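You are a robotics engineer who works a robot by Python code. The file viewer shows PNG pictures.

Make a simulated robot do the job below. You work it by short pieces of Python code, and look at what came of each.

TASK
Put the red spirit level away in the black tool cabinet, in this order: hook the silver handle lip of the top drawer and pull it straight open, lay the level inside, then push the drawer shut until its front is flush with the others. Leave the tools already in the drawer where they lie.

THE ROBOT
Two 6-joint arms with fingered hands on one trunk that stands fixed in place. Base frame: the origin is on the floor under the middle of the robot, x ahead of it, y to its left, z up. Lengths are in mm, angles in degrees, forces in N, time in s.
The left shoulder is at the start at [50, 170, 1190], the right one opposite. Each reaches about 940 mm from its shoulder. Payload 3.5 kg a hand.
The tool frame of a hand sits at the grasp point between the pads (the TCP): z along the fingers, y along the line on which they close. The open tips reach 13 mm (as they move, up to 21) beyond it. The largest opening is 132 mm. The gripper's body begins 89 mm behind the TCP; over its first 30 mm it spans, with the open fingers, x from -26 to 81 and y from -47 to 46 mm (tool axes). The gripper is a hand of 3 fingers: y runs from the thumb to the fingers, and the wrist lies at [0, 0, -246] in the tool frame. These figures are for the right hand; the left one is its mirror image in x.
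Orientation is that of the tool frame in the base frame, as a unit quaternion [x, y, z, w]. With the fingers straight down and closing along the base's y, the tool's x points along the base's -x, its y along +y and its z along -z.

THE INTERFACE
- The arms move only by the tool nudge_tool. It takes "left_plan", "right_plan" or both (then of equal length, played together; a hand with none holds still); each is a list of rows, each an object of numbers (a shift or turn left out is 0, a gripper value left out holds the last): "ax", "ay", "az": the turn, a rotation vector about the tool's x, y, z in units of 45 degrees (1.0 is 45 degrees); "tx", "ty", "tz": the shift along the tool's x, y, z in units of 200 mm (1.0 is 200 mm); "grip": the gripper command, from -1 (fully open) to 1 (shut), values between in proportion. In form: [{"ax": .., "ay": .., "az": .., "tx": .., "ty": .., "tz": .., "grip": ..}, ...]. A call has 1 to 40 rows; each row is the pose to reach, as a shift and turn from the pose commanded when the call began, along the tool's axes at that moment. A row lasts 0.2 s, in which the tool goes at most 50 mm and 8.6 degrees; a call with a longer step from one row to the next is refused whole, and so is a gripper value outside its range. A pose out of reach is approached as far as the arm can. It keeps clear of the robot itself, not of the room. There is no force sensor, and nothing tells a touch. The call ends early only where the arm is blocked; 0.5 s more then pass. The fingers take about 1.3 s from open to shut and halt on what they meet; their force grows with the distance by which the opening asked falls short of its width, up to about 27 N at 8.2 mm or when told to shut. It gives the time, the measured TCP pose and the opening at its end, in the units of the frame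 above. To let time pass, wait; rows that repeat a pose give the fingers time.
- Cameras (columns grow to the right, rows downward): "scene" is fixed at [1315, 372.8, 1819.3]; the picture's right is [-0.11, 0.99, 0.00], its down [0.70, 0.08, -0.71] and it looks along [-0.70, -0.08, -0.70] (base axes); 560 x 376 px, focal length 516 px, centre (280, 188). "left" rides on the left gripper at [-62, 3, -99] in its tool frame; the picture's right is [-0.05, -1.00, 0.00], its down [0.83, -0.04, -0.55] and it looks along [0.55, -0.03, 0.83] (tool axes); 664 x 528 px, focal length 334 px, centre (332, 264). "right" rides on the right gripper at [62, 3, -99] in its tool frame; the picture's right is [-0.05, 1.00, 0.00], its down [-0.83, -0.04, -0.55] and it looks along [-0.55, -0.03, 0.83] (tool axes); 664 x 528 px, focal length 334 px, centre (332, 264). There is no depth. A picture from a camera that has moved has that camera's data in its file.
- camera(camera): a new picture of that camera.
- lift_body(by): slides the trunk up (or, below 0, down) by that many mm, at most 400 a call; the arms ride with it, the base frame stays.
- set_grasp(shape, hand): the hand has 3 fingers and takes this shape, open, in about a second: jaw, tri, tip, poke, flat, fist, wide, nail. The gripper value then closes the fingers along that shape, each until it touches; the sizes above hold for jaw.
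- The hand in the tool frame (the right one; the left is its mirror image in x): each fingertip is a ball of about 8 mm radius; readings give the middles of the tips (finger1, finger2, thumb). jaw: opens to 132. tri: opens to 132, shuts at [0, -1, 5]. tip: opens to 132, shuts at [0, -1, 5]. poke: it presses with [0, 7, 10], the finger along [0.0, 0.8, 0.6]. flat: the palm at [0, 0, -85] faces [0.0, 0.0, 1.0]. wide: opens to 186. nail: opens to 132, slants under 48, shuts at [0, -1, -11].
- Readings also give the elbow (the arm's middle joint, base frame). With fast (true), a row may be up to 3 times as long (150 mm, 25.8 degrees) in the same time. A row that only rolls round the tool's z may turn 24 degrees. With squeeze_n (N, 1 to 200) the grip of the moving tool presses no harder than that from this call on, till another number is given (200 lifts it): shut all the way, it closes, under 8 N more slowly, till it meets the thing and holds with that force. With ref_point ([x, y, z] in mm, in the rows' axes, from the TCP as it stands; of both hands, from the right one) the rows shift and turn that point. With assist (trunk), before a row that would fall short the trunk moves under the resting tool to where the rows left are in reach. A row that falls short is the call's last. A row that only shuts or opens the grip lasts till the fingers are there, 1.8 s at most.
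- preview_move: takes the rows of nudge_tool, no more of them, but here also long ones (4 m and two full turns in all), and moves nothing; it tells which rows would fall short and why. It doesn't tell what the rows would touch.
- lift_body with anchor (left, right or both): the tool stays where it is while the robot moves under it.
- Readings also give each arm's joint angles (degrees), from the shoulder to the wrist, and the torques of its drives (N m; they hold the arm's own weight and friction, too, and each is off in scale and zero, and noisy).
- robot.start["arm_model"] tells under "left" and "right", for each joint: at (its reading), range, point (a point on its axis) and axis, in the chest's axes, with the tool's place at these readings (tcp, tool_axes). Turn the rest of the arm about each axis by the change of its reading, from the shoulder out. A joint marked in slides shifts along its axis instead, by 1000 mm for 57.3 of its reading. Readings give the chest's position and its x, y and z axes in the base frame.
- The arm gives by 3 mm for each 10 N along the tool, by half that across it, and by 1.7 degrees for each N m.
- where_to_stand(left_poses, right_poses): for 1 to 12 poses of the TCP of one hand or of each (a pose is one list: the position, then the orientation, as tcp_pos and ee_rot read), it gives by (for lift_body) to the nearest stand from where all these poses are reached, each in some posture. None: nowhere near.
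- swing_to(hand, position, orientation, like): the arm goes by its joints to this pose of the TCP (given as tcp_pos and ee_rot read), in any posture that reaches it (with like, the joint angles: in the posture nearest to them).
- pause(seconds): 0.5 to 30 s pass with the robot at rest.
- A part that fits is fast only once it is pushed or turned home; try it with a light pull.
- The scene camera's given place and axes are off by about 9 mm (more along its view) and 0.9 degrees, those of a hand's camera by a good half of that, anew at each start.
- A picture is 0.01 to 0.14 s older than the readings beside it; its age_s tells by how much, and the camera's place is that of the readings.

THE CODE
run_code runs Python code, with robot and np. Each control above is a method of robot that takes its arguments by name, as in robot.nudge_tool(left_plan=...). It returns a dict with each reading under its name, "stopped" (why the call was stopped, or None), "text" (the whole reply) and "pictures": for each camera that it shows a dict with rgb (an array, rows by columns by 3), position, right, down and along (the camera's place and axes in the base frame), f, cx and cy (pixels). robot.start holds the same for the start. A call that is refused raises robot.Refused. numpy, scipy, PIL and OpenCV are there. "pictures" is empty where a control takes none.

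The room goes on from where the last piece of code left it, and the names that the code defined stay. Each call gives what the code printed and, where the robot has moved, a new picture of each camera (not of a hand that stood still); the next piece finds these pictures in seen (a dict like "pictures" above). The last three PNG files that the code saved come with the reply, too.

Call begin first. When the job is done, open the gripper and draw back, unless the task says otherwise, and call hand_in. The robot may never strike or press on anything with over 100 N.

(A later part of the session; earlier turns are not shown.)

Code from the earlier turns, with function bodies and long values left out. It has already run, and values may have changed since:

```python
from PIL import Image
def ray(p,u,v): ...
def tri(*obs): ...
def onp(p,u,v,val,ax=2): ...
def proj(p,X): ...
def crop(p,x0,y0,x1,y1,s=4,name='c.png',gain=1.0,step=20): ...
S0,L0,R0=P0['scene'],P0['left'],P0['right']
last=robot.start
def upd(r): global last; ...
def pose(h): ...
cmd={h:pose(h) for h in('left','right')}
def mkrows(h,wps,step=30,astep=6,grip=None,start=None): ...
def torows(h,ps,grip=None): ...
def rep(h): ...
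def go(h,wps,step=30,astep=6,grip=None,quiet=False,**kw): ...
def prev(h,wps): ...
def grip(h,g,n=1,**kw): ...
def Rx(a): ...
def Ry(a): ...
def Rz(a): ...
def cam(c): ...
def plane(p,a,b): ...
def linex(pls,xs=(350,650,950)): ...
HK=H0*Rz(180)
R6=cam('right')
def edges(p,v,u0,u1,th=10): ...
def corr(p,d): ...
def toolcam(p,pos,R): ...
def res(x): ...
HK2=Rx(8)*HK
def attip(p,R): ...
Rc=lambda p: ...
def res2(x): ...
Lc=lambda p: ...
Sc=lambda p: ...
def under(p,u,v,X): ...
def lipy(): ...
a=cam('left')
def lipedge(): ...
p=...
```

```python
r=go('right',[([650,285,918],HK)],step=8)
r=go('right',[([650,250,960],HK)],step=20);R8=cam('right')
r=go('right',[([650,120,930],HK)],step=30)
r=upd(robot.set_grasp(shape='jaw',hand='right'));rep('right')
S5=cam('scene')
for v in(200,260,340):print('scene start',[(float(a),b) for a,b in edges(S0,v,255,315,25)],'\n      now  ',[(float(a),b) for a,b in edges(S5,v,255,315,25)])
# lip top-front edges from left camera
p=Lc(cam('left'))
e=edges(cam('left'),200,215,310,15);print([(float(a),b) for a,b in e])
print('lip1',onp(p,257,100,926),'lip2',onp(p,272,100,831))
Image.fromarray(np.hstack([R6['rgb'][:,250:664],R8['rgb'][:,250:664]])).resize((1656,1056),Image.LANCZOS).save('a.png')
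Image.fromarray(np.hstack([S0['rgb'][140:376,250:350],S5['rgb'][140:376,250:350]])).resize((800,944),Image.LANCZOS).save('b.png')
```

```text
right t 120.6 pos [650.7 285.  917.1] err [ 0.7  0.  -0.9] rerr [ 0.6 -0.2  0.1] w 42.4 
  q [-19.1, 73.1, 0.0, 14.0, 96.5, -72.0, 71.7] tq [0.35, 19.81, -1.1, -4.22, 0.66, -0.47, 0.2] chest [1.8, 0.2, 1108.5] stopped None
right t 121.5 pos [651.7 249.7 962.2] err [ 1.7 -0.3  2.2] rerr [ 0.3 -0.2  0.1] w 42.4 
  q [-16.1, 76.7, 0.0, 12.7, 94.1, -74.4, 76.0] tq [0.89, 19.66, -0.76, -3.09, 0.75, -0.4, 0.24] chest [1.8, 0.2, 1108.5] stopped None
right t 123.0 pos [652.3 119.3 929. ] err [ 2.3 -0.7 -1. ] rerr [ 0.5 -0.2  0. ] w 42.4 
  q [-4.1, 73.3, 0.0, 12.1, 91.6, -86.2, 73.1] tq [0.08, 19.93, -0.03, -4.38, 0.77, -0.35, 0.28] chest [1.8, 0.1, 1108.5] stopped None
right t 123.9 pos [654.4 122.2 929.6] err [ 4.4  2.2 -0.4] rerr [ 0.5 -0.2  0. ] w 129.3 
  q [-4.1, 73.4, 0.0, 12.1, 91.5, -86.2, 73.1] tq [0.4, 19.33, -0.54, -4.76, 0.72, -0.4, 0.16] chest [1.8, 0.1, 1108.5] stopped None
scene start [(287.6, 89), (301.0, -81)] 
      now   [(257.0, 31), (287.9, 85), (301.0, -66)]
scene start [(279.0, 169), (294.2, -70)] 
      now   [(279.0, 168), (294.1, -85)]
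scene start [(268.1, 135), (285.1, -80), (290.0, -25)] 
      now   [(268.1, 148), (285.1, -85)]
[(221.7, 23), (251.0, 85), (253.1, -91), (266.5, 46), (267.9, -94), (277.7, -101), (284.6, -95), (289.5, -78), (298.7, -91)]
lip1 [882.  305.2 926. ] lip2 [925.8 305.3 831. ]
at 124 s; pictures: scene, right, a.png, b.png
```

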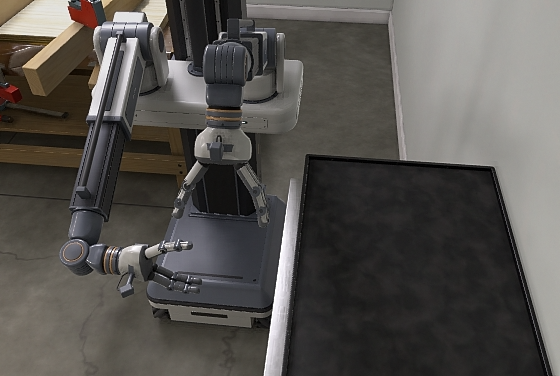

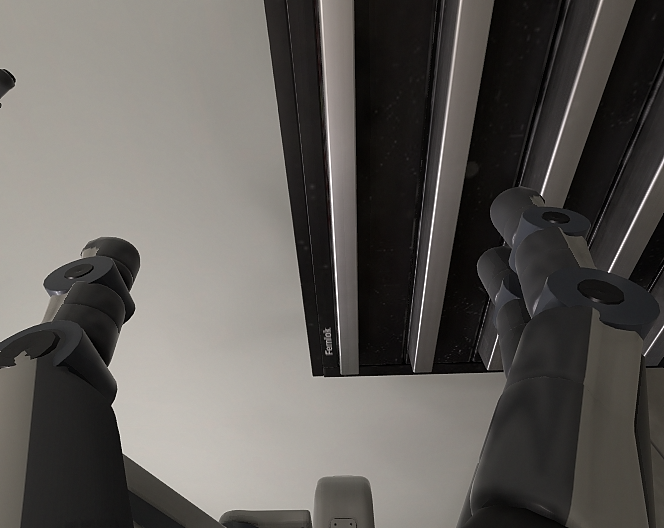

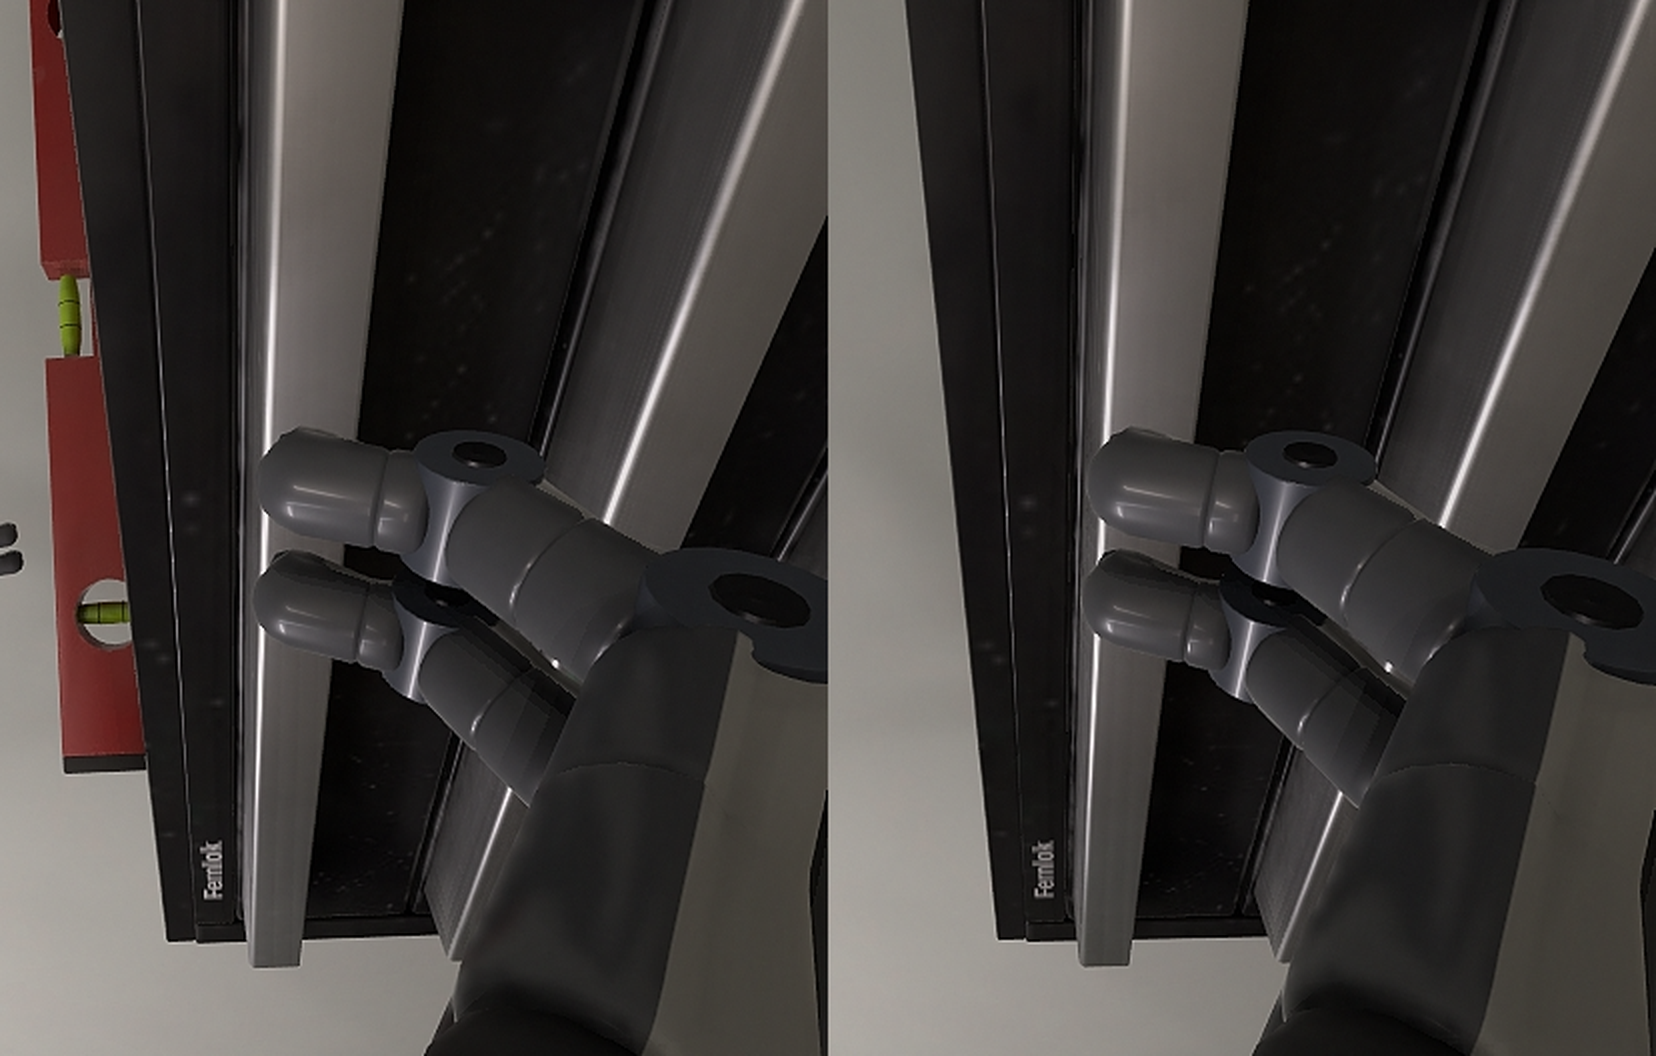

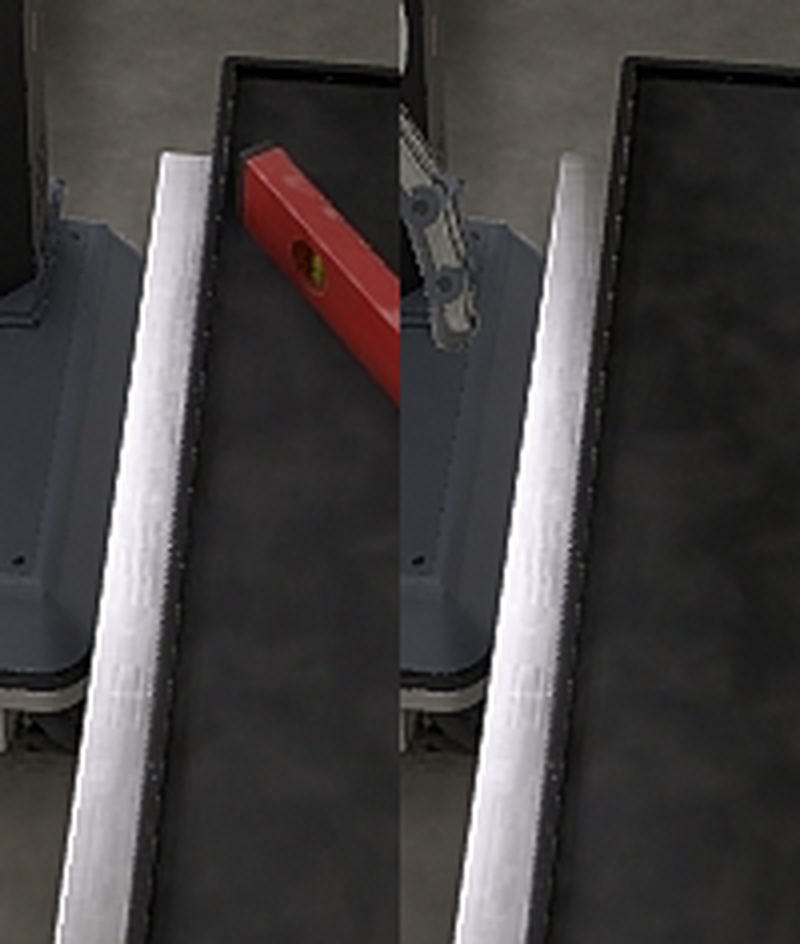

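Request:
hand_in()

```text
Handed in.
```

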